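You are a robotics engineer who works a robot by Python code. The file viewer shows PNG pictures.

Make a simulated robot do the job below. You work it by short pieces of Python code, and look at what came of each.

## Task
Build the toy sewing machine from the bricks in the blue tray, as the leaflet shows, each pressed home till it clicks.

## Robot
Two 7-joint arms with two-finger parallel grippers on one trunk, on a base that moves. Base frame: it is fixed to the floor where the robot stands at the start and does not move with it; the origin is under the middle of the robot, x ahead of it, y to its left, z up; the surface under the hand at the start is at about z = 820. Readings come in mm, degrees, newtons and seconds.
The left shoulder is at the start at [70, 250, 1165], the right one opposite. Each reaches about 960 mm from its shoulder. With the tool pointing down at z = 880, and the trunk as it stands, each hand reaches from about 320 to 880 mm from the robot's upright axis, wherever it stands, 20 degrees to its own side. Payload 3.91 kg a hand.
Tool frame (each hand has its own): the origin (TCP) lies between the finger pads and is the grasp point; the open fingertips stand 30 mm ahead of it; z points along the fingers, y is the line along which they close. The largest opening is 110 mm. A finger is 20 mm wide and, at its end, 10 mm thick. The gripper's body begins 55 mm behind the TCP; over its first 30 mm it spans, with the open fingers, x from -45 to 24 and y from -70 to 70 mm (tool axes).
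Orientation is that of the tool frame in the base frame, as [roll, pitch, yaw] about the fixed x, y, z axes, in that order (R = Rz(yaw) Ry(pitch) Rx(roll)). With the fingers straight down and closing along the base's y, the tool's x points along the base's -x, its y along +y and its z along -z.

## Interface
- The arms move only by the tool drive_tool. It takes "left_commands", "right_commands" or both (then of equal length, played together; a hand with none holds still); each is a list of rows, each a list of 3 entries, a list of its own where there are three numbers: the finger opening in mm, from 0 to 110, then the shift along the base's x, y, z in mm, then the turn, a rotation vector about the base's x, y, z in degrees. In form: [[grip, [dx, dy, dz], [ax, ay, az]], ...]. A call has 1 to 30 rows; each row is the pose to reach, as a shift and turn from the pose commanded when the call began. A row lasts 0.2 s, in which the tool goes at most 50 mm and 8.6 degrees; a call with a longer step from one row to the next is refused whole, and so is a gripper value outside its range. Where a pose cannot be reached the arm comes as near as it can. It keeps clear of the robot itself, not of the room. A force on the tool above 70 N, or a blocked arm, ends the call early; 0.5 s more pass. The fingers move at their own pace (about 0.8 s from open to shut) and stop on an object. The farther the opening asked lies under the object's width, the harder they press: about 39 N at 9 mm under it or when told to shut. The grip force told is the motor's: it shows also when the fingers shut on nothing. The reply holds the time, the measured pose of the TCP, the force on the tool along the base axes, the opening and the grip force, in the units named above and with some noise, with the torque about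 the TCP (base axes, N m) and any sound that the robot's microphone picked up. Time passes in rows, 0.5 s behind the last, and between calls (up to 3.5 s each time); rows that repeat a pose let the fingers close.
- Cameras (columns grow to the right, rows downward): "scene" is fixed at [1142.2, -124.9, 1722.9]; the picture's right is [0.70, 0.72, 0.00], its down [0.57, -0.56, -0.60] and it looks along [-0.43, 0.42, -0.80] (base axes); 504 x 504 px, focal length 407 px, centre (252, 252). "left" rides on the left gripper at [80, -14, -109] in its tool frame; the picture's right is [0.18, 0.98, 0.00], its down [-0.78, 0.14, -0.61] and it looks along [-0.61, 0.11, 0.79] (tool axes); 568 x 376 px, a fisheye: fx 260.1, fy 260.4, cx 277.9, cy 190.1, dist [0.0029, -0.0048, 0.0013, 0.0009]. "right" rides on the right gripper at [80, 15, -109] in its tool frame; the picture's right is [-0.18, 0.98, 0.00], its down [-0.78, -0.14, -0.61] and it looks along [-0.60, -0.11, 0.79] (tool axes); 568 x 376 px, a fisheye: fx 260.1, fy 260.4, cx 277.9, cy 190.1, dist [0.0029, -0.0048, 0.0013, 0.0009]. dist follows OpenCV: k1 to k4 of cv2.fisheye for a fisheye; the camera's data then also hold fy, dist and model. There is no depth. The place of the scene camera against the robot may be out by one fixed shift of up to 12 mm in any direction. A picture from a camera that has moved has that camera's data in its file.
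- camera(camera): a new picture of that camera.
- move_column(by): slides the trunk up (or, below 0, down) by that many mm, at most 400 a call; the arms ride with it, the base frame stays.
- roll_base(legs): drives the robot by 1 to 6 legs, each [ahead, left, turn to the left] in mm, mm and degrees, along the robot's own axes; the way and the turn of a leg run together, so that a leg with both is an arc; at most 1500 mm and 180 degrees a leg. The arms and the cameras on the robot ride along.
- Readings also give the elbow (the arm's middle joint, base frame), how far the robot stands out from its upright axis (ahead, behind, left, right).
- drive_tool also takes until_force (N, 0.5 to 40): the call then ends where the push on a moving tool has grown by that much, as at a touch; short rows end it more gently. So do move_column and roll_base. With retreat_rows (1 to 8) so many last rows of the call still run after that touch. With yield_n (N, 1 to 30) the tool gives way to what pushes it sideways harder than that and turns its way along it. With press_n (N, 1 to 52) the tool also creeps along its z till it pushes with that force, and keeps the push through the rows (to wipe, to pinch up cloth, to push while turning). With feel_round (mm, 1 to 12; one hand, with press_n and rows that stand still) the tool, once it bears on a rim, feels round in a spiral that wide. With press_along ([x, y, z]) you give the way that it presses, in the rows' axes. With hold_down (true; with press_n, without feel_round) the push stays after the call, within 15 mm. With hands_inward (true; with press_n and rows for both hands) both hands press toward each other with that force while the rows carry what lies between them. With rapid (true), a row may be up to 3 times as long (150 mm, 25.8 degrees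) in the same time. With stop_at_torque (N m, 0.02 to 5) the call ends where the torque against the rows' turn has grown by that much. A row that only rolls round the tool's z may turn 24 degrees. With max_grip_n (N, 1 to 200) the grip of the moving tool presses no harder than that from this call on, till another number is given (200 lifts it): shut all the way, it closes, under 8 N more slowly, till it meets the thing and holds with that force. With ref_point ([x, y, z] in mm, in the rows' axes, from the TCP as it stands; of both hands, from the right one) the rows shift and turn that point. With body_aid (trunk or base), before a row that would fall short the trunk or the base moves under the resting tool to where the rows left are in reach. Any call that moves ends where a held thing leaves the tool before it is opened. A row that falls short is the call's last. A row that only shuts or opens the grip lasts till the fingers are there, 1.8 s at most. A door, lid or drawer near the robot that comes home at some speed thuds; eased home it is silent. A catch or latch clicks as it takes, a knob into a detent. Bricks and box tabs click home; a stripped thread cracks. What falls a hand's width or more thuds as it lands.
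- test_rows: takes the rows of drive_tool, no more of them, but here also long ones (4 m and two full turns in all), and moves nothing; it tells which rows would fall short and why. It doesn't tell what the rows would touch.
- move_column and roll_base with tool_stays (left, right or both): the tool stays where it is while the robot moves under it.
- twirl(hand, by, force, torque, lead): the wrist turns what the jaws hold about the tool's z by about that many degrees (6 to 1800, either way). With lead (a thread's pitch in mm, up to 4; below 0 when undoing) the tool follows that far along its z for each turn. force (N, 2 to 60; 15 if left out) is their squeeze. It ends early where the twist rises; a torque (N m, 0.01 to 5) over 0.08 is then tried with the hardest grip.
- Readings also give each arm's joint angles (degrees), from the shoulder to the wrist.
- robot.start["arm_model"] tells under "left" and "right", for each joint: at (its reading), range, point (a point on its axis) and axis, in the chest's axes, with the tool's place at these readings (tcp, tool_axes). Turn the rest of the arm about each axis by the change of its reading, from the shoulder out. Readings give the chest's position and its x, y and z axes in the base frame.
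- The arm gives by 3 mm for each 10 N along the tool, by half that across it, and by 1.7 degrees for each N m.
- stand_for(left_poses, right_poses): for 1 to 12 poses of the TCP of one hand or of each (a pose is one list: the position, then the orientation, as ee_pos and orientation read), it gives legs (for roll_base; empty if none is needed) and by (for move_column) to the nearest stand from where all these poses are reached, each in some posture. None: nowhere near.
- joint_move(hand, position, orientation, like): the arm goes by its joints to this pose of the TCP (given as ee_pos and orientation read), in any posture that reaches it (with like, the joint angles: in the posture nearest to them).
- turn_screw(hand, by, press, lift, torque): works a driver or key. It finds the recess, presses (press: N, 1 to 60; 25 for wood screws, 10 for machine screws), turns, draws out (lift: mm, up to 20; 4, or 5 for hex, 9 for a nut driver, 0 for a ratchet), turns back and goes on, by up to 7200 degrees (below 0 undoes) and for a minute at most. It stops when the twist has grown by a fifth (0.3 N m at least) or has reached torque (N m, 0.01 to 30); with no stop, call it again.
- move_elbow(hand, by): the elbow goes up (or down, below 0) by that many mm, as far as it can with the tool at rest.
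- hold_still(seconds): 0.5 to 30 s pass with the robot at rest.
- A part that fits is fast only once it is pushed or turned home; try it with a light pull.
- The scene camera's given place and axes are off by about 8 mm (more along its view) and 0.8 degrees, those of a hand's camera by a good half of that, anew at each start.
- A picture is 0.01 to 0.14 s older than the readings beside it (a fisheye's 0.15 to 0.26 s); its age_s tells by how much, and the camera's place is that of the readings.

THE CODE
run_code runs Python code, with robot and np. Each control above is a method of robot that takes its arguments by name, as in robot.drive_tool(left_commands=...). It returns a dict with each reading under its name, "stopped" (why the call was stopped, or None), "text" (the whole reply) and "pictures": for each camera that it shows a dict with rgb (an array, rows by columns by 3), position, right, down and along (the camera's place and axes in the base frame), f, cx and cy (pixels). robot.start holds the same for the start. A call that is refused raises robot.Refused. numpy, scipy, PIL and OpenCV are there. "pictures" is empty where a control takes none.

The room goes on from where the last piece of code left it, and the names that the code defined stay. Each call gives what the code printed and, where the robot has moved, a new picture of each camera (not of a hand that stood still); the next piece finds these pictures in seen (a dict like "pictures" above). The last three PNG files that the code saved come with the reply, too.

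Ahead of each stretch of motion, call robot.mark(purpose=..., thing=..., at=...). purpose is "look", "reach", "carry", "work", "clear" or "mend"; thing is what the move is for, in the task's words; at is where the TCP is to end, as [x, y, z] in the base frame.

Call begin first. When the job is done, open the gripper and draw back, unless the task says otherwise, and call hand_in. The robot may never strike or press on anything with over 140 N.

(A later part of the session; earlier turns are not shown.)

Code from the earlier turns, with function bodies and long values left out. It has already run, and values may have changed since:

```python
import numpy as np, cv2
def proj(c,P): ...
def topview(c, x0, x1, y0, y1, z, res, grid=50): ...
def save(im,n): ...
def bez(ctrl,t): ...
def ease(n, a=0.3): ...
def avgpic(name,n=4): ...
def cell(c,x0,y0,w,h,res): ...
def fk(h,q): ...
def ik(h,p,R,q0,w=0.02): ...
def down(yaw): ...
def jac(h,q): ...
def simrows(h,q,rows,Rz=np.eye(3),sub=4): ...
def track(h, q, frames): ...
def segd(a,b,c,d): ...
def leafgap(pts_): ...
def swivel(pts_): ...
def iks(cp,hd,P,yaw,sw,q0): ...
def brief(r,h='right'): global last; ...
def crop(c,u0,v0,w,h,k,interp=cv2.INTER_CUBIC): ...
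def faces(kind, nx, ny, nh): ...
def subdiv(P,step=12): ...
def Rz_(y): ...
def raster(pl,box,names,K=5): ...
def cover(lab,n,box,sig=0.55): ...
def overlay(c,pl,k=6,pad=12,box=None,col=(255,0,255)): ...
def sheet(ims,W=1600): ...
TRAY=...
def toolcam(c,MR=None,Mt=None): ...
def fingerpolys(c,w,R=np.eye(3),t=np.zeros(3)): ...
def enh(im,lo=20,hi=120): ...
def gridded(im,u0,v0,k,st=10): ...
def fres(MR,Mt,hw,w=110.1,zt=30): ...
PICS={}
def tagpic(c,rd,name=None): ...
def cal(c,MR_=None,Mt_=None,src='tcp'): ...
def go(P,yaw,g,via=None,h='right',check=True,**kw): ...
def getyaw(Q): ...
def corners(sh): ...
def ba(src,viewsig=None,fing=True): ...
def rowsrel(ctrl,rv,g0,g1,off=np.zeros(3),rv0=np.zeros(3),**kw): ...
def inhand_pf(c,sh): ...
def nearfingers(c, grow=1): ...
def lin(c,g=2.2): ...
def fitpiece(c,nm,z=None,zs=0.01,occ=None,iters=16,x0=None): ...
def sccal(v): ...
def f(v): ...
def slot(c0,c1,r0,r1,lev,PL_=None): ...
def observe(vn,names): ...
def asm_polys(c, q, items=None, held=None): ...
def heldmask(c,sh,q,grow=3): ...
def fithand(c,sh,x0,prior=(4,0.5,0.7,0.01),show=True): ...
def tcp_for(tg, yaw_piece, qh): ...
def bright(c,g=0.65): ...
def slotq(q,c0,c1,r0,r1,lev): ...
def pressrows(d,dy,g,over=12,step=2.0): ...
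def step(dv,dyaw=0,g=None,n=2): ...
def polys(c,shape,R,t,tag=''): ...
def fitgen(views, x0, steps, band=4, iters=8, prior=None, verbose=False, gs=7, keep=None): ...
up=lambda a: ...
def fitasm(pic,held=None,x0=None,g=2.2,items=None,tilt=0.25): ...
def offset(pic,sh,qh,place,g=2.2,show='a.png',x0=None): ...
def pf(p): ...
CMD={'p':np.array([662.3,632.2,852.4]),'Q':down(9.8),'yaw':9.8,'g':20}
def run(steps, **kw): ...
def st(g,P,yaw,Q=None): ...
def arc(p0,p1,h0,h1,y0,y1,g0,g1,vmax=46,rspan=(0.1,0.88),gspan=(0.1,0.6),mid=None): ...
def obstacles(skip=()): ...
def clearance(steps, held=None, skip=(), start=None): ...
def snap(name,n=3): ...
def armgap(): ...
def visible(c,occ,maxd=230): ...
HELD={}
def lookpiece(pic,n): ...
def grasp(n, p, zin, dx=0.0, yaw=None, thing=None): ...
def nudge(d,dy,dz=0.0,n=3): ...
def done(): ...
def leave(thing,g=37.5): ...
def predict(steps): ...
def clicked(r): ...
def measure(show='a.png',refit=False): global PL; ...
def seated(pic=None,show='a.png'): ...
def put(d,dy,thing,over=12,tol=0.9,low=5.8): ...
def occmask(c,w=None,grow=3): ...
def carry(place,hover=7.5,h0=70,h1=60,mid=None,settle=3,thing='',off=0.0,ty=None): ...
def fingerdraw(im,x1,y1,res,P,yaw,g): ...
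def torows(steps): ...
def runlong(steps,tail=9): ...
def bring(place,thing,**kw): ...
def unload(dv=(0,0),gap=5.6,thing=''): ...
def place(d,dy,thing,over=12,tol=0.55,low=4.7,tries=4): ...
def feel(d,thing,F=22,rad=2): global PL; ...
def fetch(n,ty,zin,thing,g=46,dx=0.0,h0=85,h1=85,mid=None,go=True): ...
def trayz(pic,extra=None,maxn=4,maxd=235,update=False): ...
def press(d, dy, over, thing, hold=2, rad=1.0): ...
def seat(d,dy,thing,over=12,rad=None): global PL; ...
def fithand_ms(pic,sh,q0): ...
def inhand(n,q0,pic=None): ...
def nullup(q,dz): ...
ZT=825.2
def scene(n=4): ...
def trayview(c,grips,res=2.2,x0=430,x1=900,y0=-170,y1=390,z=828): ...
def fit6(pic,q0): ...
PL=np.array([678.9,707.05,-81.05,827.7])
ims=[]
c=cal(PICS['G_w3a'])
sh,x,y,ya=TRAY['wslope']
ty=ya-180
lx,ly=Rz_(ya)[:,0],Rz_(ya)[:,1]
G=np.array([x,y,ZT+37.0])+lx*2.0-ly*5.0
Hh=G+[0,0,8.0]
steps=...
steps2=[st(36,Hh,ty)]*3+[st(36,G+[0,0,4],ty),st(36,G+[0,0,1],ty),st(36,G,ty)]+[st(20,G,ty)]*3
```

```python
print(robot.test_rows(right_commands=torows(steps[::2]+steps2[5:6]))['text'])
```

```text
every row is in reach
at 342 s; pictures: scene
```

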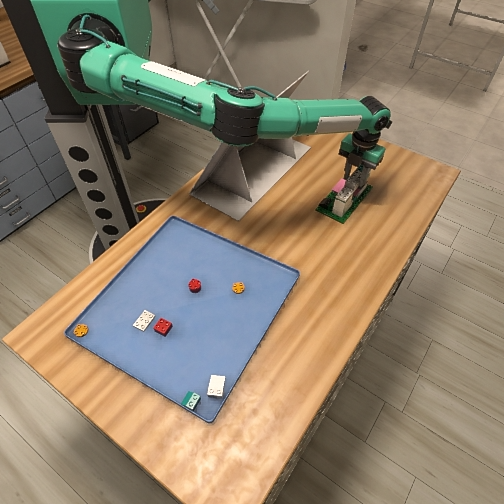

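```python
Hv=G+[0,0,24]
steps=arc(CMD['p'],Hv,95,65,CMD['yaw'],ty,CMD['g'],52,rspan=(0.055,0.975),gspan=(0.2,0.6),vmax=48)
print(len(steps),'gaps',clearance(steps)); print(np.round([np.r_[s_[1],s_[3]] for s_ in steps[:9]]))
gp=predict(steps)
assert len(steps)<=30 and gp>85
robot.mark(purpose='reach',thing='white 3x2 slope',at=[float(v) for v in G])
run(steps); armgap()
pic=snap('A_wslope'); c=cal(pic); oc=occmask(c,grow=1)
p,e,im=fitpiece(c,'wslope',z=825.5,zs=3,occ=oc); print(p,e)
p2,e2,im2=fitpiece(c,'tslope',z=825.5,zs=3,occ=oc); print(p2,e2)
save(sheet([im,im2]),'a.png')
```

```text
29 gaps [2, 2, 2, 6, 16, 23, 32, 50, 56, 75, 99, 99, 99, 99, 99, 99, 99, 99, 99, 99, 80, 61, 49, 41, 34, 27, 18, 12, 8]
[[ 696.  707.  939.  -81.]
 [ 696.  706.  945.  -81.]
 [ 696.  703.  955.  -81.]
 [ 699.  693.  966.  -81.]
 [ 702.  677.  974.  -84.]
 [ 707.  655.  979.  -89.]
 [ 713.  629.  982.  -95.]
 [ 720.  598.  984. -102.]
 [ 727.  564.  985. -110.]]
   predicted: least gap 152, end joints [  86.   86. -118.   54.  -70.   65.   59.] swivel 29 elbow [ 509.   -0. 1227.]
t 348.8 stopped: None ee_pos [846.4, 35.1, 885.2] | orientation [179.7, 0.1, -49.7] | contact_force [-0.2, 0.0, 0.8] | wrist_torque [0.0, -0.01, -0.01] | width 51.5 | gripper_force 0.1 | joint angles [80.5, 86.6, -111.5, 53.4, -70.8, 65.4, 58.6] | elbow [508.2, 2.2, 1223.3]
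   elbow swivel 28, arm axis to leaflet top 342
[847.83  37.25 -50.45 827.26] 0.5972228071874408
[832.26 -23.51  18.35 825.99] 0.577044507134695
at 349 s; pictures: scene, right, a.png
```

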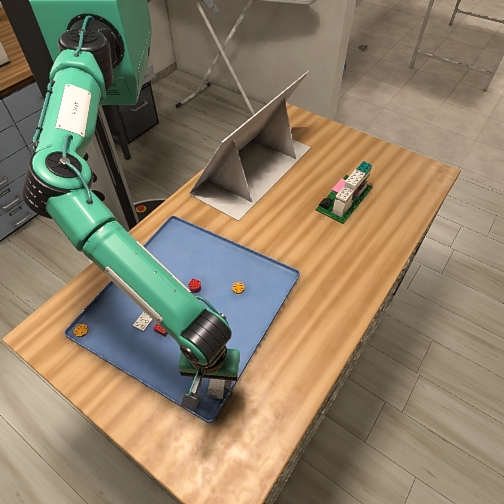

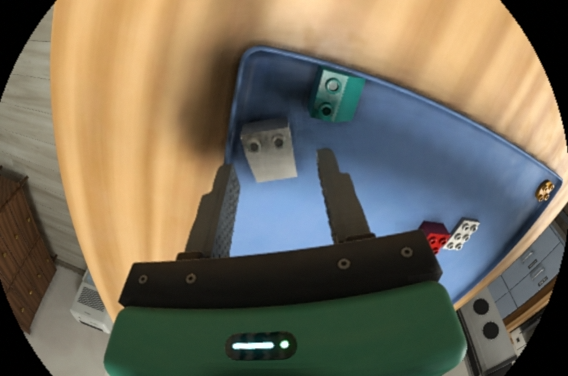

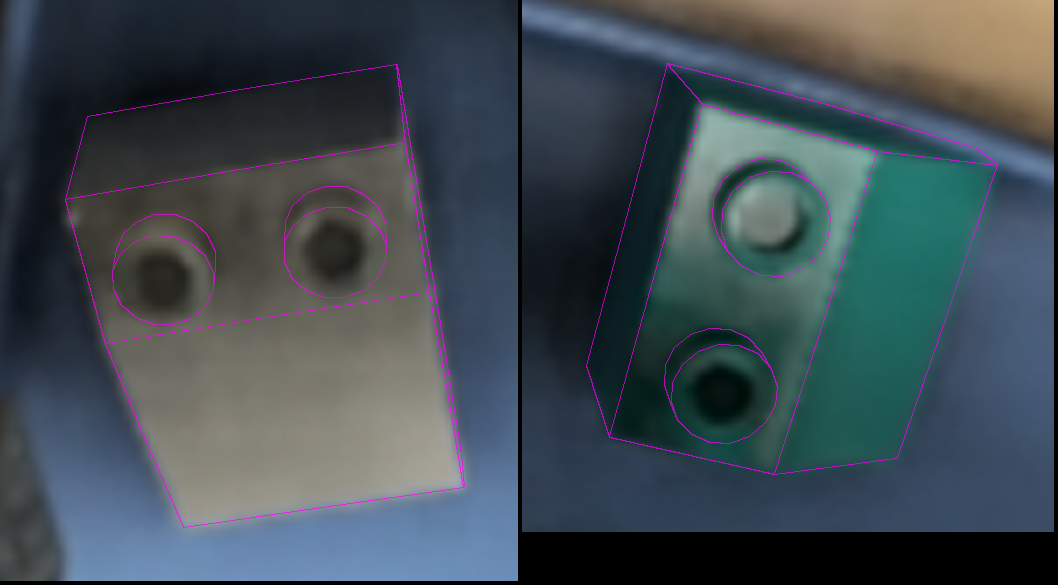

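```python
p,e,im=fitpiece(c,'wslope',z=826.2,zs=0.01,occ=oc); print(p,e)
lx,ly=Rz_(p[2])[:,0],Rz_(p[2])[:,1]
G=np.array([p[0],p[1],826.2+36.5])+lx*1.5-ly*4.5; ty=p[2]-180-0.2; print(G,ty,CMD['p'])
x0,x1,y0,y1,res=790,910,-70,90,7
im=topview(c,x0,x1,y0,y1,837.5,res,grid=20)
for g,col in((52,(255,255,0)),(36,(255,0,255))):
    for sg in(1,-1):
        P=np.array([[a,sg*(g/2+b)] for a,b in((-10,0),(10,0),(10,10),(-10,10))])@Rz_(ty)[:2,:2].T+G[:2]
        cv2.polylines(im,[np.round(np.c_[(y1-P[:,1])*res,(x1-P[:,0])*res]).astype(np.int32)],True,col,1)
save(im,'a.png'); print(c['position'])
```

```text
[847.56  37.84 -50.34 826.2 ] 0.6031146158999752
[845.05  33.81 862.7 ] -230.54486701809296 [845.56  34.15 886.2 ]
[891.36 -46.1  997.72]
at 349 s; pictures: a.png
```

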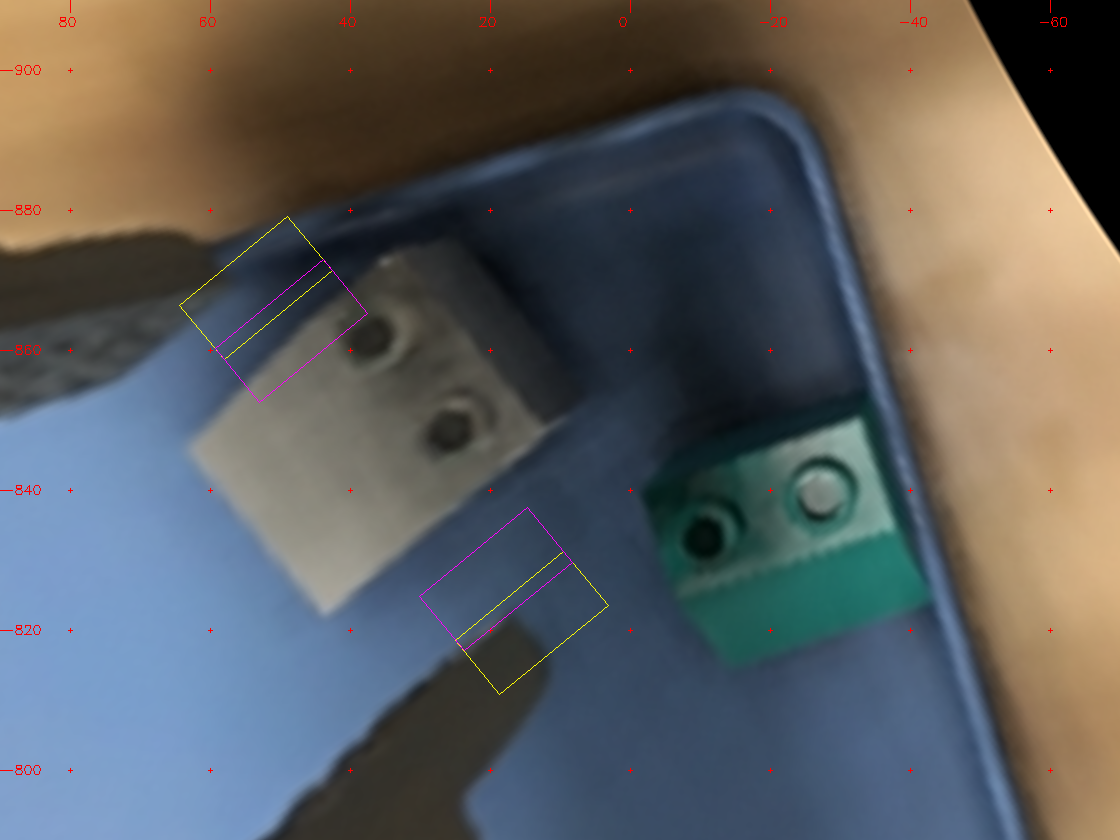

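```python
steps=[st(52,G+[0,0,19],ty),st(48,G+[0,0,13.5],ty),st(48,G+[0,0,9.8],ty)]+[st(36,G+[0,0,8.5],ty)]*3+[st(36,G+[0,0,z],ty) for z in(5,2,0)]+[st(20,G,ty)]*3
r=run(steps)
pic=inhand('wslope',[1.5,0,180,-36.5]); print(HELD)
```

```text
t 351.8 stopped: None ee_pos [843.8, 32.5, 860.1] | orientation [179.7, 0.0, -50.6] | contact_force [0.3, -0.3, 0.0] | wrist_torque [0.01, 0.0, 0.01] | width 30.9 | gripper_force 39.0 | joint angles [78.5, 84.5, -115.6, 51.5, -65.8, 61.2, 57.8] | elbow [516.6, 12.8, 1224.6]
    tslope [833.78 -23.89  18.13 826.36] shift [ 0.4  -1.71 -0.53] sd 0.12 e 0.54 
floor 826.36 in hand [  0.39   0.04 178.63 -36.34] e 0.66 height free [ -0.59   0.28 178.83 -34.69]
{'n': 'wslope', 'sh': ('slope', 3, 2, 3), 'q': array([  0.14,   0.1 , 178.68, -35.93])}
at 352 s; pictures: scene, right, a.png
```

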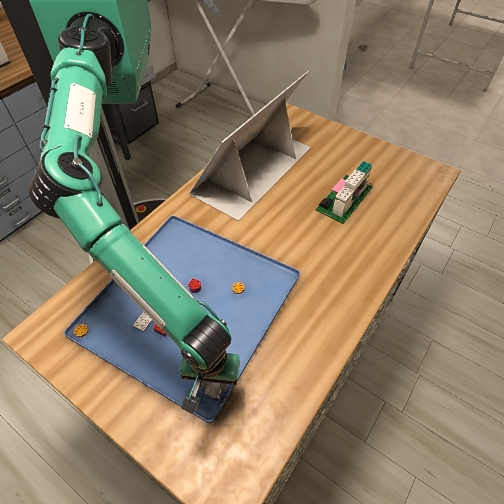

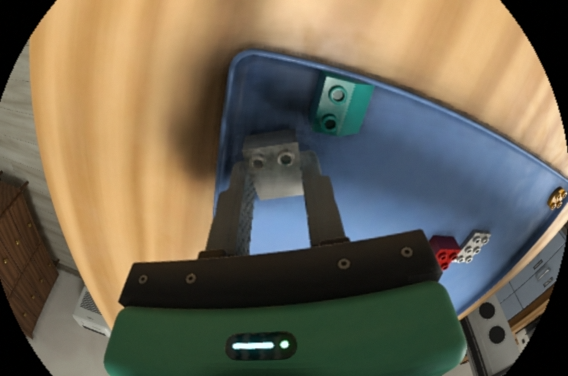

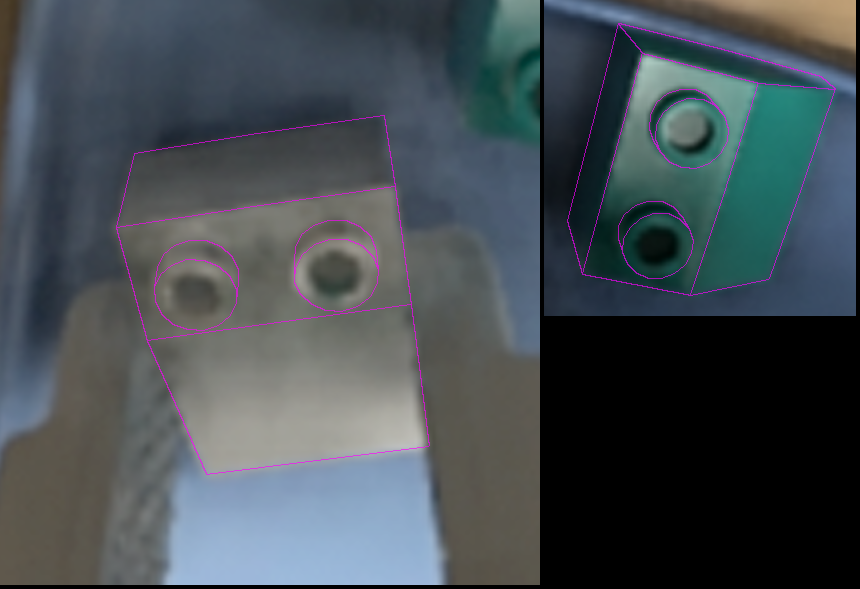

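```python
def carry(place,hover=7.5,h0=70,h1=60,mid=None,settle=3,thing='',off=0.0,ty=None,rspan=(0.1,0.88)):
    c0,c1,r0,r1,lev,ya=place; qh_=HELD['q']; tg=slot(c0,c1,r0,r1,lev)
    ty=PL[2]+ya-qh_[2] if ty is None else ty
    P=tg-Rz_(ty)@np.array([qh_[0],qh_[1],qh_[3]]); HELD['place']=place; HELD['P']=P; o=Rz_(PL[2])[:,0]*off
    steps=arc(CMD['p'],P+3*o+[0,0,hover+17],h0,h1-17,CMD['yaw'],ty,20,20,mid=mid,rspan=rspan)
    steps+=[st(20,P+o*k+[0,0,hover+z],ty) for z,k in((11.5,2.5),(7.5,2),(4.5,1.5),(2.5,1.2),(1,1),(0,1))]; steps+=[steps[-1]]*settle
    print(len(steps),'gaps',clearance(steps,held=(HELD['sh'],qh_),skip=(HELD['n'],)))
    robot.mark(purpose='carry',thing=thing,at=[float(v) for v in P])
    return steps
HELD['q']=np.array([-0.3,0.2,178.9,-35.15])
kw=dict(h0=120,h1=65,hover=5.8,off=0.7,rspan=(0.055,0.965))
steps=carry((8,10,1,2,11,180),thing='white 3x2 slope',**kw); print(np.round([np.r_[s_[1],s_[3]] for s_ in steps]))
```

```text
39 gaps [8, 8, 8, 10, 19, 36, 57, 81, 99, 99, 99, 99, 99, 99, 99, 99, 99, 99, 99, 99, 97, 72, 53, 43, 40, 28, 17, 8, 3, 1, 1, 1, 0, 0, 0, 0, 0, 0, 0]
[[ 845.   34.  867. -231.]
 [ 845.   34.  872. -231.]
 [ 845.   35.  881. -231.]
 [ 844.   39.  894. -231.]
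 [ 842.   48.  907. -228.]
 [ 838.   64.  919. -223.]
 [ 834.   84.  929. -218.]
 [ 828.  109.  939. -211.]
 [ 821.  138.  947. -204.]
 [ 814.  170.  954. -196.]
 [ 807.  201.  959. -188.]
 [ 800.  232.  964. -180.]
 [ 793.  264.  968. -172.]
 [ 786.  296.  972. -164.]
 [ 778.  327.  975. -156.]
 [ 771.  359.  978. -149.]
 [ 764.  391.  980. -141.]
 [ 757.  422.  981. -133.]
 [ 750.  454.  983. -125.]
 [ 742.  486.  983. -117.]
 [ 735.  518.  983. -109.]
 [ 728.  548.  983. -102.]
 [ 722.  574.  982.  -95.]
 [ 717.  597.  980.  -90.]
 [ 713.  616.  978.  -85.]
 [ 709.  632.  975.  -81.]
 [ 707.  643.  970.  -79.]
 [ 705.  650.  965.  -79.]
 [ 705.  652.  960.  -79.]
 [ 705.  652.  956.  -79.]
 [ 705.  652.  951.  -79.]
 [ 705.  652.  947.  -79.]
 [ 705.  653.  944.  -79.]
 [ 705.  653.  942.  -79.]
 [ 705.  653.  940.  -79.]
 [ 705.  653.  939.  -79.]
 [ 705.  653.  939.  -79.]
 [ 705.  653.  939.  -79.]
 [ 705.  653.  939.  -79.]]
at 352 s; pictures: none, as the robot has not moved
```

```python
d,dy=bring((8,10,1,2,11,180),'white 3x2 slope',**kw)
```

```text
39 gaps [8, 8, 8, 10, 19, 36, 57, 81, 99, 99, 99, 99, 99, 99, 99, 99, 99, 99, 99, 99, 97, 72, 53, 43, 40, 28, 17, 8, 3, 1, 1, 1, 0, 0, 0, 0, 0, 0, 0]
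   predicted: least gap 174, end joints [  87.   38. -103.   66.  -86.   75.  -27.] swivel 11 elbow [ 585.  315. 1221.]
t 358.8 stopped: None ee_pos [705.2, 650.3, 956.1] | orientation [179.8, 0.1, 100.4] | contact_force [0.2, 0.2, 0.1] | wrist_torque [0.01, 0.03, 0.01] | width 30.4 | gripper_force 39.1 | joint angles [89.8, 40.3, -104.9, 69.2, -84.9, 75.8, -25.8] | elbow [587.2, 305.9, 1235.5]
t 360.7 stopped: None ee_pos [704.2, 653.1, 938.6] | orientation [179.9, 0.1, 100.8] | contact_force [1.0, -0.5, -1.1] | wrist_torque [-0.04, 0.04, -0.03] | width 30.4 | gripper_force 38.8 | joint angles [88.3, 39.5, -105.0, 67.9, -85.3, 74.5, -26.6] | elbow [588.8, 314.6, 1227.2]
   elbow swivel 13, arm axis to leaflet top 179
in hand [ -0.3    0.2  178.9  -35.15] refit [ -0.52   0.27 179.59 -35.15]
plate [678.53 707.38 -80.68 827.77   0.08  -0.17] e 0.74 | to go [-1.56  1.51 -5.55] (fwd -1.78 left -1.25) turn -0.38
at 361 s; pictures: scene, right, a.png
```

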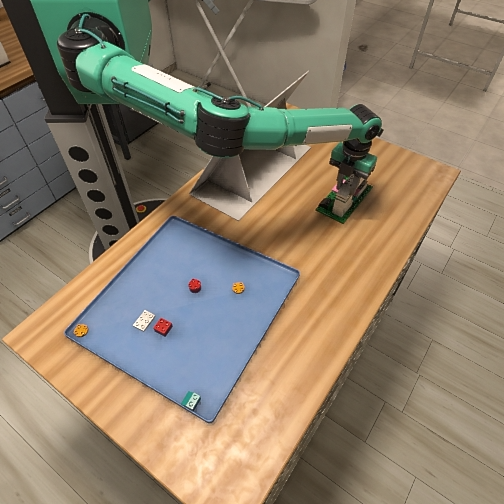

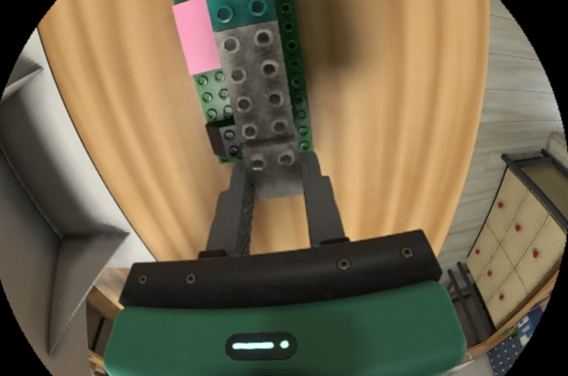

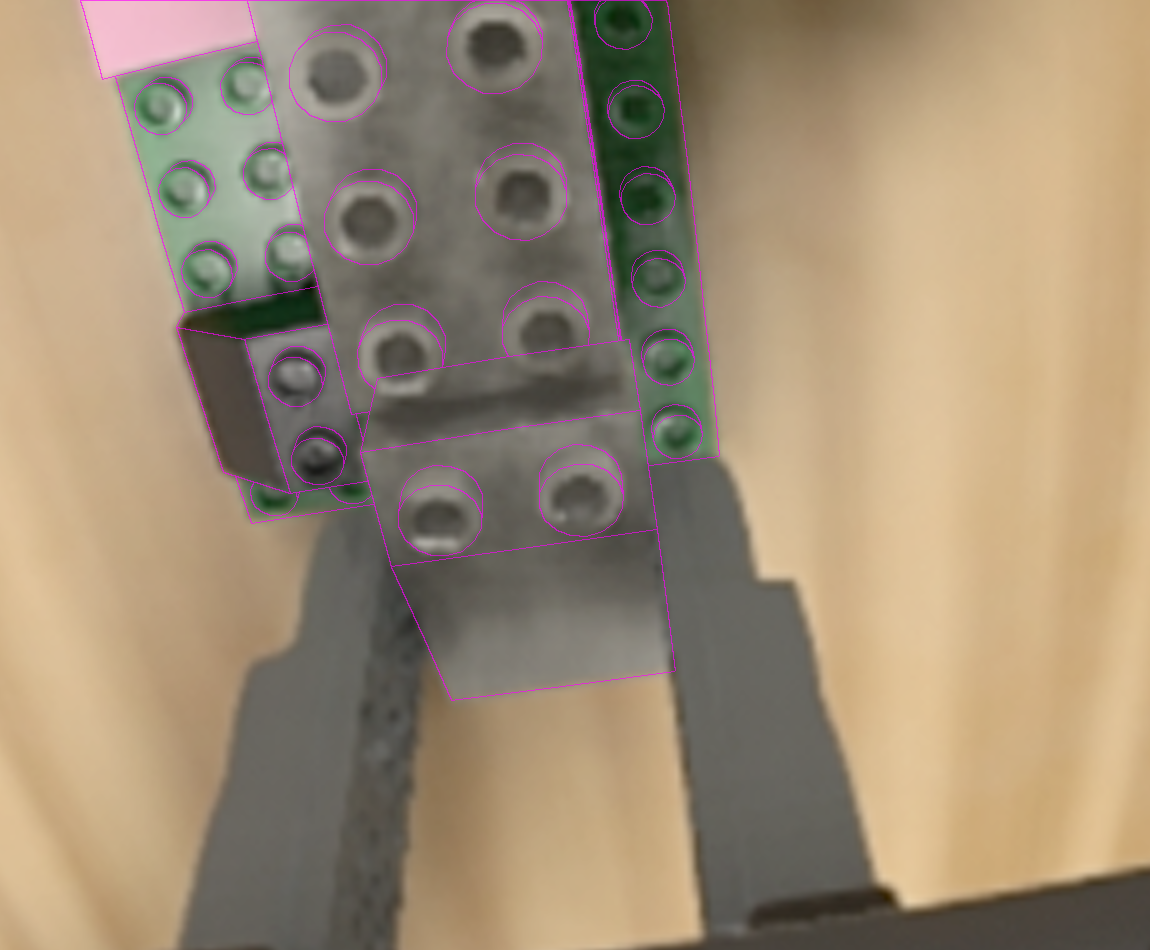

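```python
HELD['q']=np.array([-0.52,0.27,179.6,-35.15]); FB=0.0
d,dy=measure(show=None)
P=CMD['p']+d*[0.8,0.8,0]+[0,0,-0.6]; y=CMD['yaw']+dy*0.9
robot.mark(purpose='carry',thing='white 3x2 slope',at=[float(v) for v in CMD['p']+d])
run([st(20,P,y)]*3); d,dy=measure(refit=True)
```

```text
plate [678.52 707.36 -80.69 827.71   0.08  -0.17] e 0.75 | to go [-1.61  1.26 -5.6 ] (fwd -1.54 left -1.34) turn -1.09
t 361.4 stopped: None ee_pos [703.8, 655.7, 937.0] | orientation [180.0, 0.1, 99.9] | contact_force [-0.5, 0.3, -0.6] | wrist_torque [0.0, 0.0, 0.01] | width 30.4 | gripper_force 39.0 | joint angles [88.2, 39.4, -105.0, 67.8, -85.3, 74.5, -25.5] | elbow [585.5, 313.4, 1223.3]
in hand [ -0.52   0.27 179.6  -35.15] refit [ -0.3    0.29 179.76 -35.15]
plate [678.01 707.28 -80.64 828.09  -0.03  -0.19] e 0.74 | to go [-0.6   0.26 -4.63] (fwd -0.36 left -0.55) turn -0.14
at 361 s; pictures: scene, a.png
```

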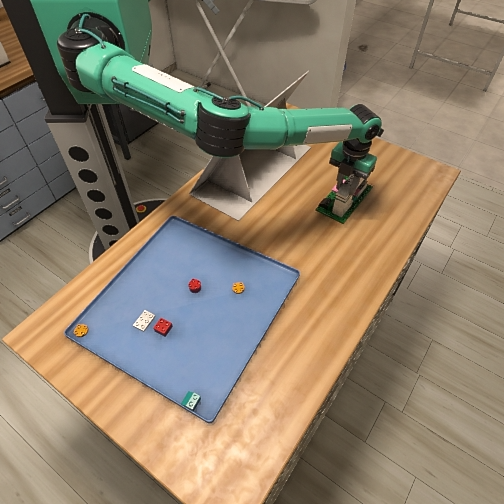

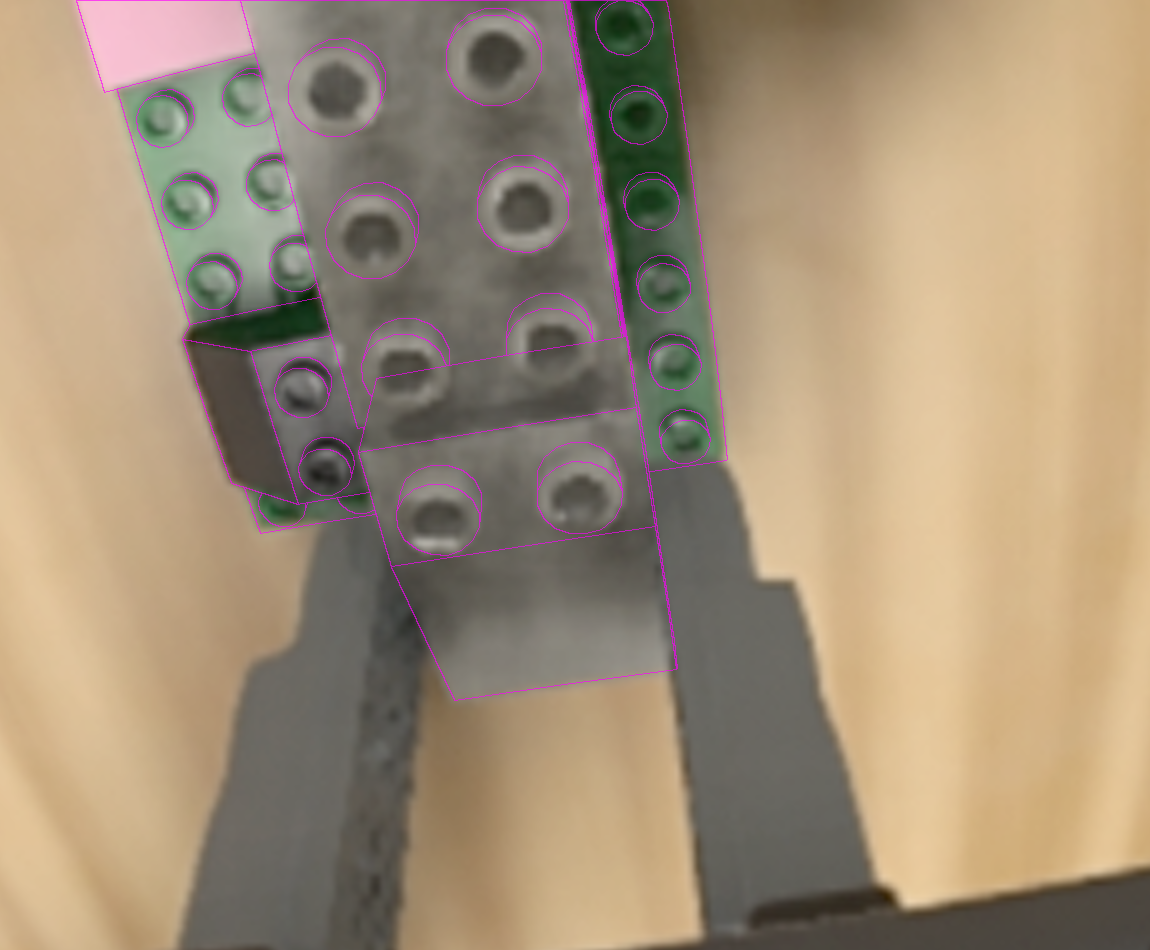

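```python
ok=seat(d+[0,0.15,0],0,'white 3x2 slope',over=12)
```

```text
t 364.5 stopped: None ee_pos [701.9, 654.4, 933.6] | orientation [179.7, 0.2, 99.8] | contact_force [0.9, -6.6, 25.1] | wrist_torque [-0.17, 0.03, 0.03] | width 30.4 | gripper_force 39.2 | joint angles [87.5, 38.8, -104.9, 67.0, -85.6, 74.1, -25.7] | elbow [587.1, 315.6, 1223.9]
   >> heard: click
plate [678.36 706.96 -81.09 827.82  -0.03  -0.22] e 0.69 | to go [-0.38 -0.51 -0.24] (fwd 0.44 left -0.46) turn -0.49
CLICK
at 365 s; pictures: scene, right, a.png
```

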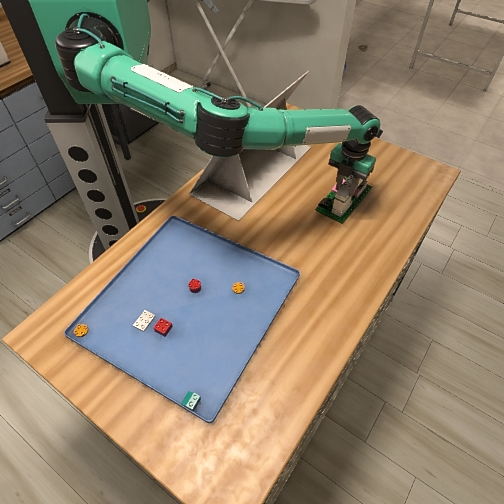

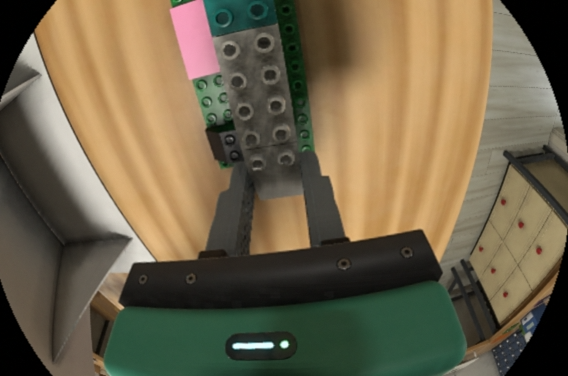

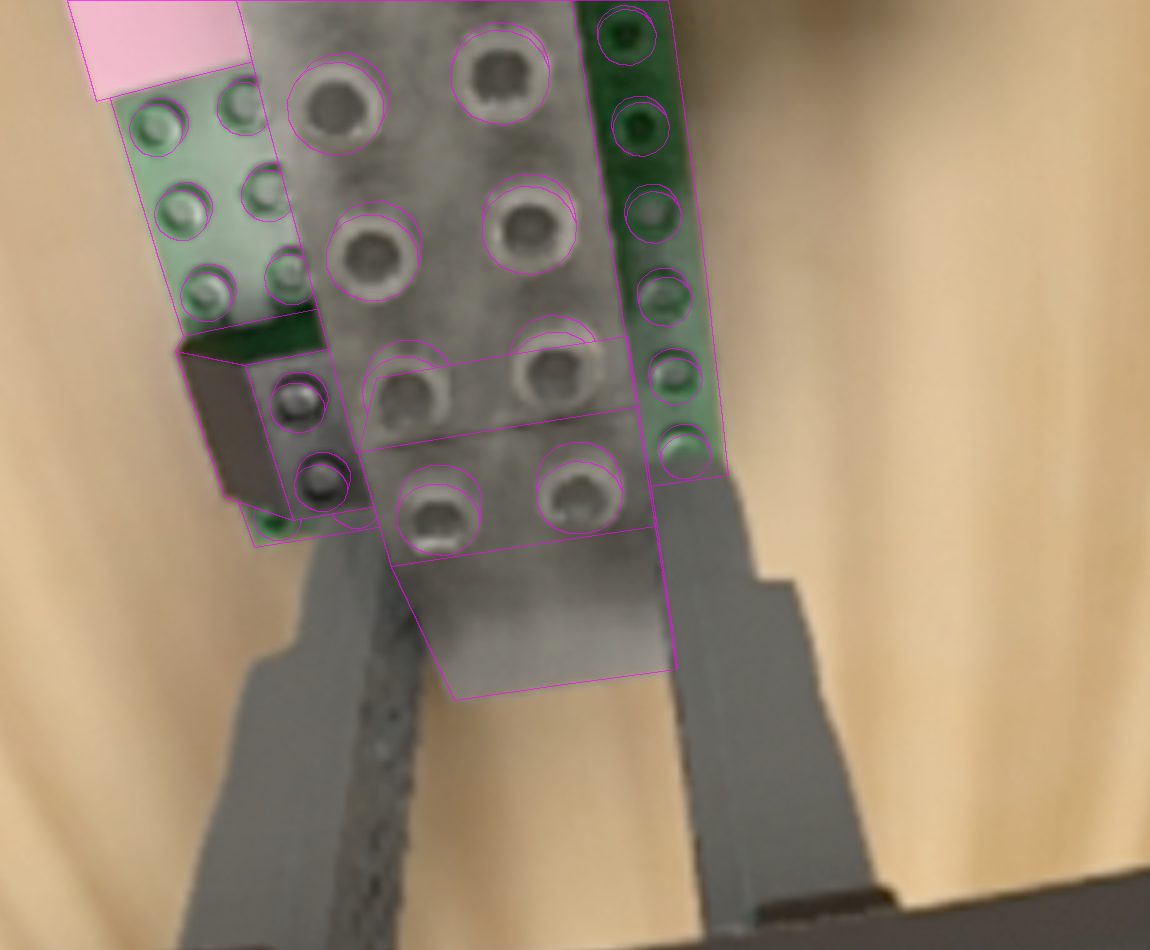

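```python
leave('white 3x2 slope')
TRAY['tslope']=(TRAY['tslope'][0],833.0,-23.6,18.2)
sh,x,y,ya=TRAY['tslope']; ty=ya-180; lx,ly=Rz_(ya)[:,0],Rz_(ya)[:,1]
G=np.array([x,y,826.2+43.4])+lx*4.5+ly*1.8
steps=arc(CMD['p'],G+[0,0,3.0],80,85,CMD['yaw'],ty,CMD['g'],46,rspan=(0.1,0.86),gspan=(0.2,0.6),vmax=48)+[st(46,G+[0,0,1],ty),st(46,G,ty)]
print(len(steps),'gaps',clearance(steps,skip=('tslope',)))
gp=predict(steps); t=robot.test_rows(right_commands=torows(steps))['text']; print(t)
assert gp>85 and 'every row' in t
robot.mark(purpose='reach',thing='teal 2x2 slope',at=[float(v) for v in G])
r=run(steps); armgap()
if abs(r['right_contact_force'][2])<2.5 and not r['stopped']:
    run([st(20,G,ty)]*3); pic=inhand('tslope',[4.5,0,180,-43.4]); print(HELD)
```

```text
t 365.7 stopped: None ee_pos [701.5, 652.8, 931.7] | orientation [179.9, -0.2, 100.0] | contact_force [-0.6, -0.7, 0.0] | wrist_torque [-0.01, -0.02, 0.0] | width 37.5 | gripper_force 0.0 | joint angles [87.6, 39.6, -104.7, 68.2, -85.5, 73.9, -25.2] | elbow [588.8, 312.5, 1223.2]
built: ['black', 'pink4', 'w4a', 't2a', 'w4c', 'gplate', 'pink2', 'w3a', 'w3b', 'ground', 't2b', 'tplate', 'long', 't3', 'w4b', 'wslope']
24 gaps [2, 2, 2, 11, 23, 52, 89, 99, 99, 99, 99, 99, 99, 99, 99, 99, 99, 99, 99, 99, 99, 99, 99, 99]
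   predicted: least gap 176, end joints [  82.   87. -121.   48.  -62.   62.  -18.] swivel 36 elbow [ 506.   -5. 1226.]
every row is in reach
t 371.6 stopped: None ee_pos [836.5, -20.8, 867.2] | orientation [179.9, 0.0, 18.4] | contact_force [0.3, -0.7, 0.2] | wrist_torque [0.01, -0.02, 0.0] | width 45.7 | gripper_force 0.0 | joint angles [75.8, 87.3, -114.6, 48.0, -62.2, 61.6, -18.2] | elbow [505.5, -4.7, 1223.4]
   elbow swivel 36, arm axis to leaflet top 344
t 372.6 stopped: None ee_pos [835.9, -22.4, 868.3] | orientation [179.9, 0.1, 18.4] | contact_force [0.7, -0.9, 0.0] | wrist_torque [0.02, 0.0, -0.01] | width 30.3 | gripper_force 38.9 | joint angles [75.8, 87.3, -114.5, 48.1, -62.4, 61.8, -18.2] | elbow [505.5, -4.7, 1223.4]
floor 825.20 in hand [  3.6   -0.15 180.29 -44.4 ] e 0.30 height free [  2.32   0.22 180.15 -42.46]
{'n': 'tslope', 'sh': ('slope', 2, 2, 3), 'q': array([  2.83,   0.07, 180.21, -43.24])}
at 373 s; pictures: scene, right, a.png
```

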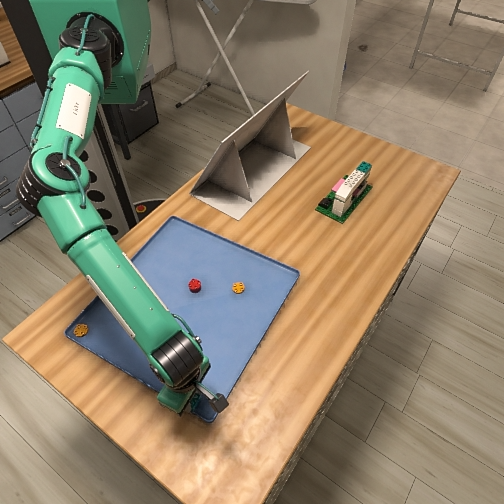

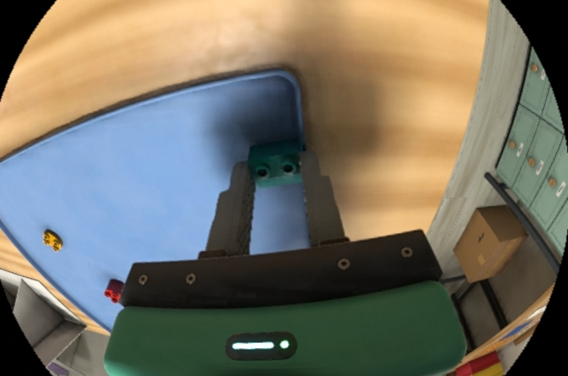

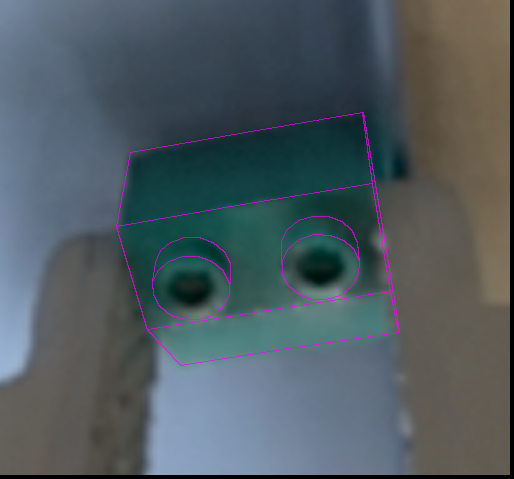

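```python
HELD['q']=np.array([2.55,0.1,180.15,-42.8])
kw=dict(h0=135,h1=70,hover=5.8,rspan=(0.08,0.9))
steps=carry((1,2,1,2,14,0),thing='teal 2x2 slope',**kw); gp=predict(steps)
t=robot.test_rows(right_commands=torows(steps[1::2]))['text']; print(t)
if gp>85 and 'every row' in t: d,dy=bring((1,2,1,2,14,0),'teal 2x2 slope',**kw)
```

```text
36 gaps [99, 99, 99, 99, 99, 99, 99, 99, 99, 99, 99, 99, 99, 99, 99, 99, 99, 69, 47, 46, 45, 43, 40, 36, 30, 23, 18, 12, 8, 5, 3, 2, 1, 1, 1, 1]
   predicted: least gap 134, end joints [ 86.  20. -97.  45. -87.  81. 152.] swivel 6 elbow [ 544.  432. 1212.]
every row is in reach
36 gaps [99, 99, 99, 99, 99, 99, 99, 99, 99, 99, 99, 99, 99, 99, 99, 99, 99, 69, 47, 46, 45, 43, 40, 36, 30, 23, 18, 12, 8, 5, 3, 2, 1, 1, 1, 1]
   predicted: least gap 134, end joints [ 86.  20. -97.  45. -87.  81. 152.] swivel 6 elbow [ 544.  432. 1212.]
t 379.1 stopped: None ee_pos [684.2, 769.9, 981.1] | orientation [180.0, -0.2, -80.8] | contact_force [-0.9, -0.1, 0.9] | wrist_torque [0.01, 0.05, -0.01] | width 30.3 | gripper_force 38.7 | joint angles [86.7, 22.7, -95.5, 48.4, -87.9, 82.9, 153.0] | elbow [549.8, 425.3, 1219.1]
t 380.9 stopped: None ee_pos [683.7, 768.4, 964.7] | orientation [-180.0, -0.3, -80.8] | contact_force [-0.8, -0.5, 0.3] | wrist_torque [-0.01, -0.03, 0.0] | width 30.3 | gripper_force 38.4 | joint angles [85.3, 22.2, -95.7, 47.3, -88.2, 81.7, 152.4] | elbow [549.0, 425.4, 1209.7]
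   elbow swivel 5, arm axis to leaflet top 133
in hand [  2.55   0.1  180.15 -42.8 ] refit [  2.73   0.35 180.7  -42.8 ]
plate [678.46 706.57 -80.89 828.26   0.17  -0.01] e 0.73 | to go [-0.41 -0.17 -5.2 ] (fwd -0.10 left 0.43) turn -0.24
at 381 s; pictures: scene, right, a.png
```

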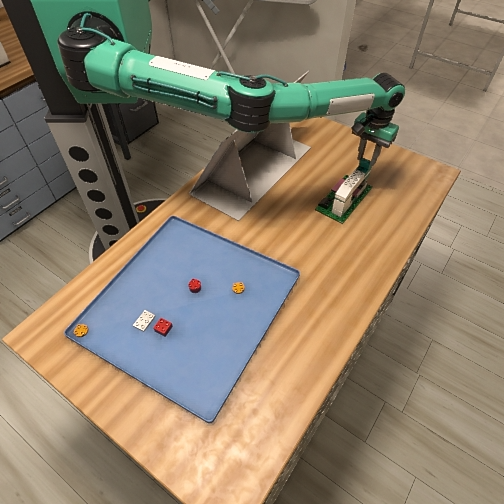

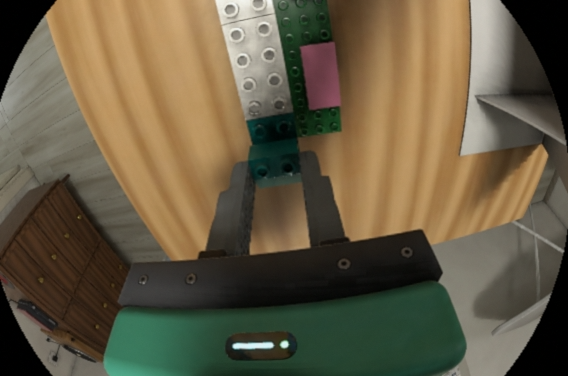

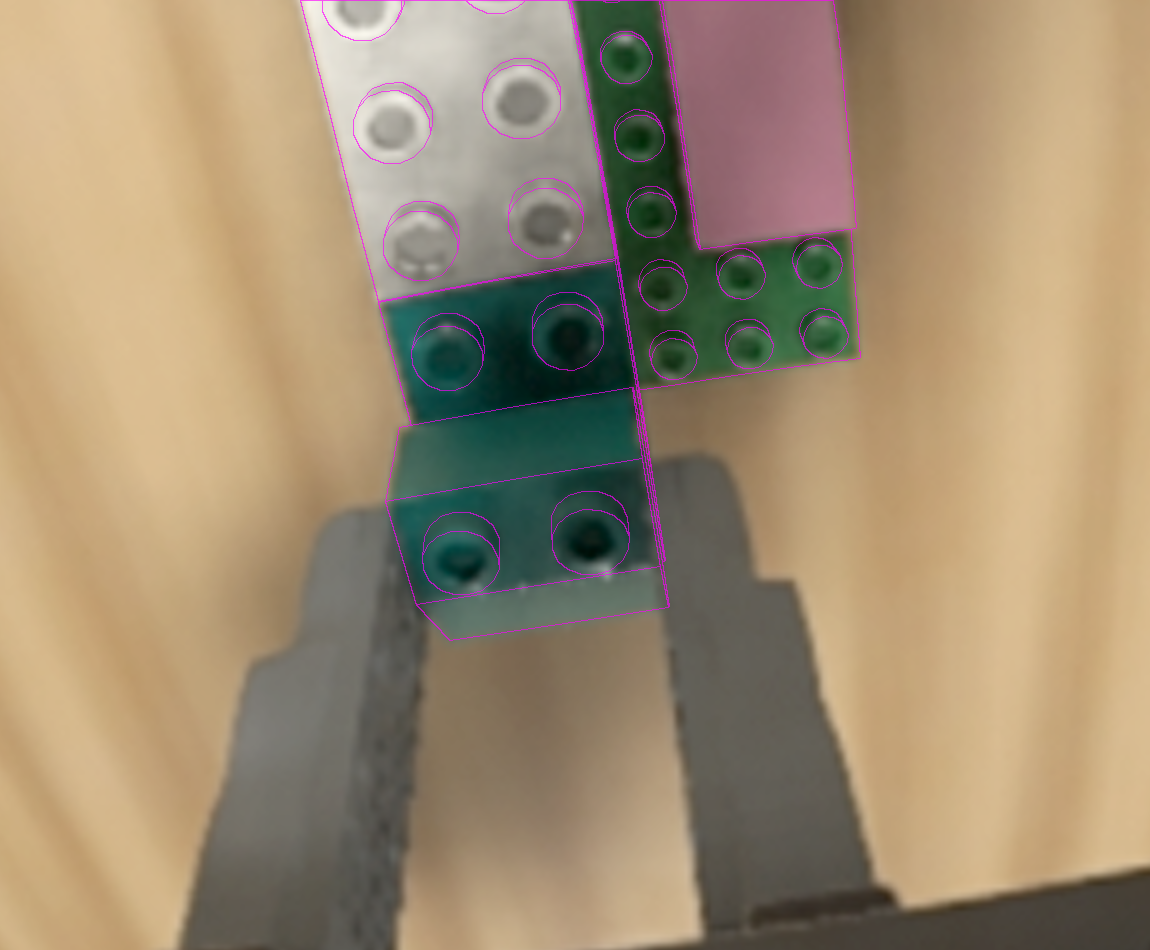

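```python
ok=seat(d,dy,'teal 2x2 slope',over=11,rad=0)
```

```text
t 383.2 stopped: None ee_pos [683.3, 769.2, 959.8] | orientation [-179.9, -0.3, -80.8] | contact_force [-0.9, -3.1, 18.8] | wrist_torque [-0.12, 0.01, 0.05] | width 30.3 | gripper_force 38.5 | joint angles [84.7, 21.7, -95.7, 46.0, -88.4, 81.2, 151.8] | elbow [546.1, 431.0, 1207.2]
   >> heard: click
plate [679.09 706.52 -80.92 827.97   0.13  -0.19] e 0.69 | to go [ 0.2   0.05 -0.5 ] (fwd 0.02 left -0.20) turn -0.27
CLICK
at 383 s; pictures: scene, right, a.png
```

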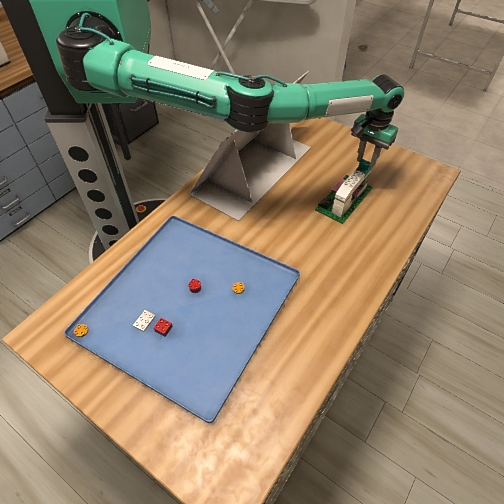

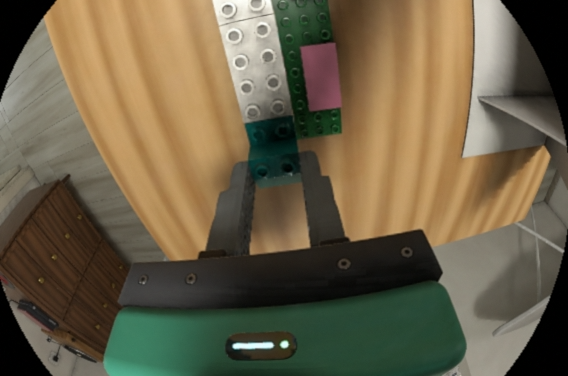

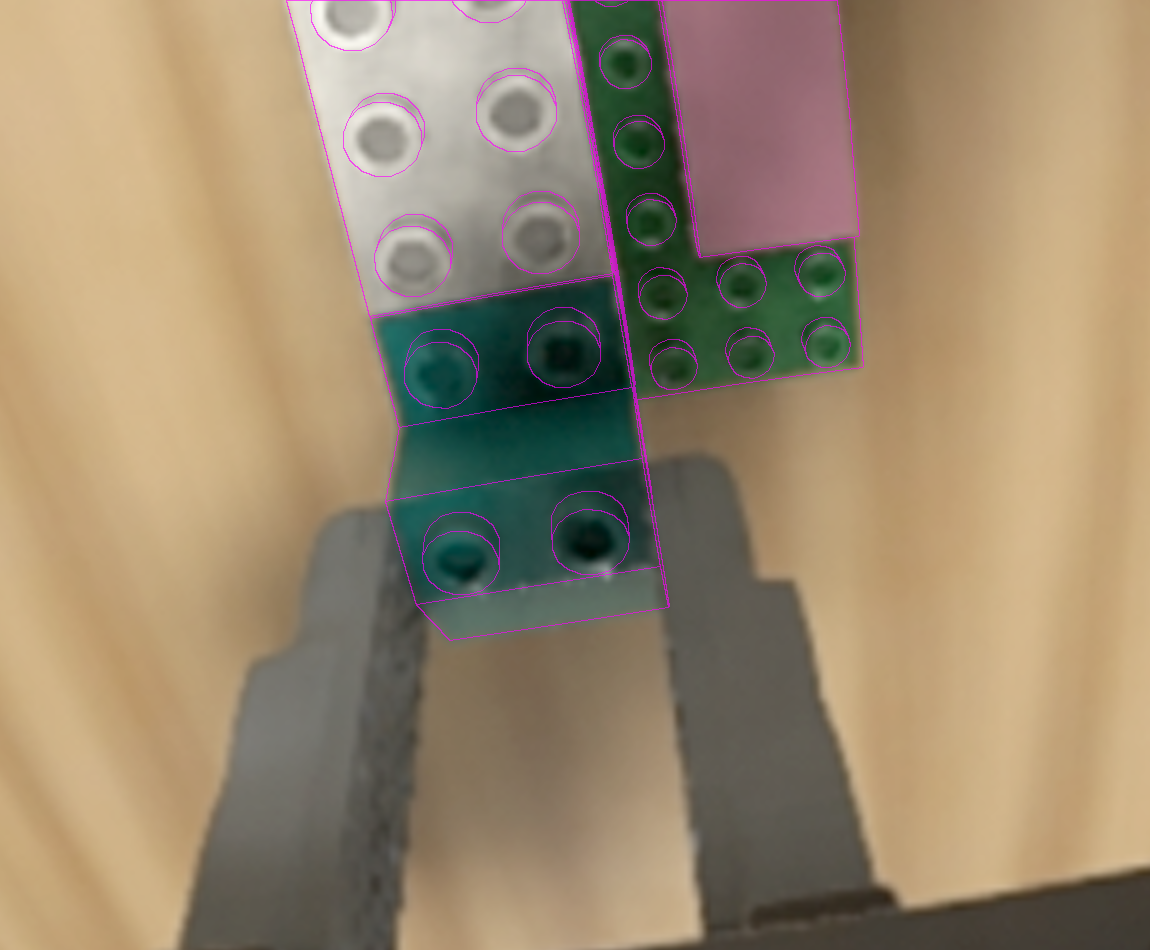

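```python
leave('teal 2x2 slope')
print(TRAY['gold1']); ty=TRAY['gold1'][3]-270
kw=dict(g=46,h0=75,h1=130)
steps=fetch('gold1',ty,32.6,'gold round plate',go=False,**kw)
gp=predict(steps); t=robot.test_rows(right_commands=torows(steps))['text']; print(t); print(np.round([np.r_[s_[1],s_[3]] for s_ in steps[:9]]))
if gp>85 and 'every row' in t and min(clearance(steps,skip=('gold1',)))>=2: pic=fetch('gold1',ty,32.6,'gold round plate',**kw)
```

```text
t 384.5 stopped: None ee_pos [684.0, 768.2, 958.8] | orientation [180.0, -0.4, -80.8] | contact_force [-0.3, -0.2, 0.3] | wrist_torque [0.02, -0.01, -0.01] | width 37.4 | gripper_force 0.2 | joint angles [84.9, 22.3, -95.7, 47.3, -88.5, 81.2, 152.5] | elbow [546.2, 427.2, 1207.6]
built: ['black', 'pink4', 'w4a', 't2a', 'w4c', 'gplate', 'pink2', 'w3a', 'w3b', 'ground', 't2b', 'tplate', 'long', 't3', 'w4b', 'wslope', 'tslope']
(('round', 2, 2, 1), np.float64(693.2137161077685), np.float64(246.99159310216587), np.float64(56.29707840454164))
20 gaps [2, 2, 11, 22, 46, 49, 48, 58, 90, 99, 99, 99, 99, 94, 70, 60, 56, 55, 55, 55]
   predicted: least gap 131, end joints [  78.   88. -107.   97.  -95.   61.   90.] swivel 21 elbow [ 500.  -11. 1230.]
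every row is in reach
[[ 685.  770.  967. -261.]
 [ 685.  766.  979. -261.]
 [ 685.  748.  991. -261.]
 [ 686.  718.  998. -261.]
 [ 686.  678. 1001. -257.]
 [ 687.  631. 1002. -251.]
 [ 688.  584.  999. -246.]
 [ 689.  537.  995. -240.]
 [ 689.  490.  989. -235.]]
20 gaps [2, 2, 11, 22, 46, 49, 48, 58, 90, 99, 99, 99, 99, 94, 70, 60, 56, 55, 55, 55]
t 390.0 stopped: None ee_pos [693.5, 248.4, 856.8] | orientation [179.9, -0.1, -33.4] | contact_force [0.3, -0.1, 0.9] | wrist_torque [-0.04, 0.01, -0.03] | width 30.5 | gripper_force 38.9 | joint angles [73.1, 88.7, -102.9, 97.8, -95.1, 60.4, 90.5] | elbow [499.3, -11.9, 1233.0]
   elbow swivel 21, arm axis to leaflet top 264
    rround [613.88 167.43  21.9  826.78] shift [-1.64 -0.46  0.1 ] sd 0.09 e 0.52 
floor 826.78 in hand [  0.37   0.13  -0.53 -31.02] e 0.40 height free [ -0.15   0.22  -0.71 -30.28]
at 390 s; pictures: scene, right, a.png
```

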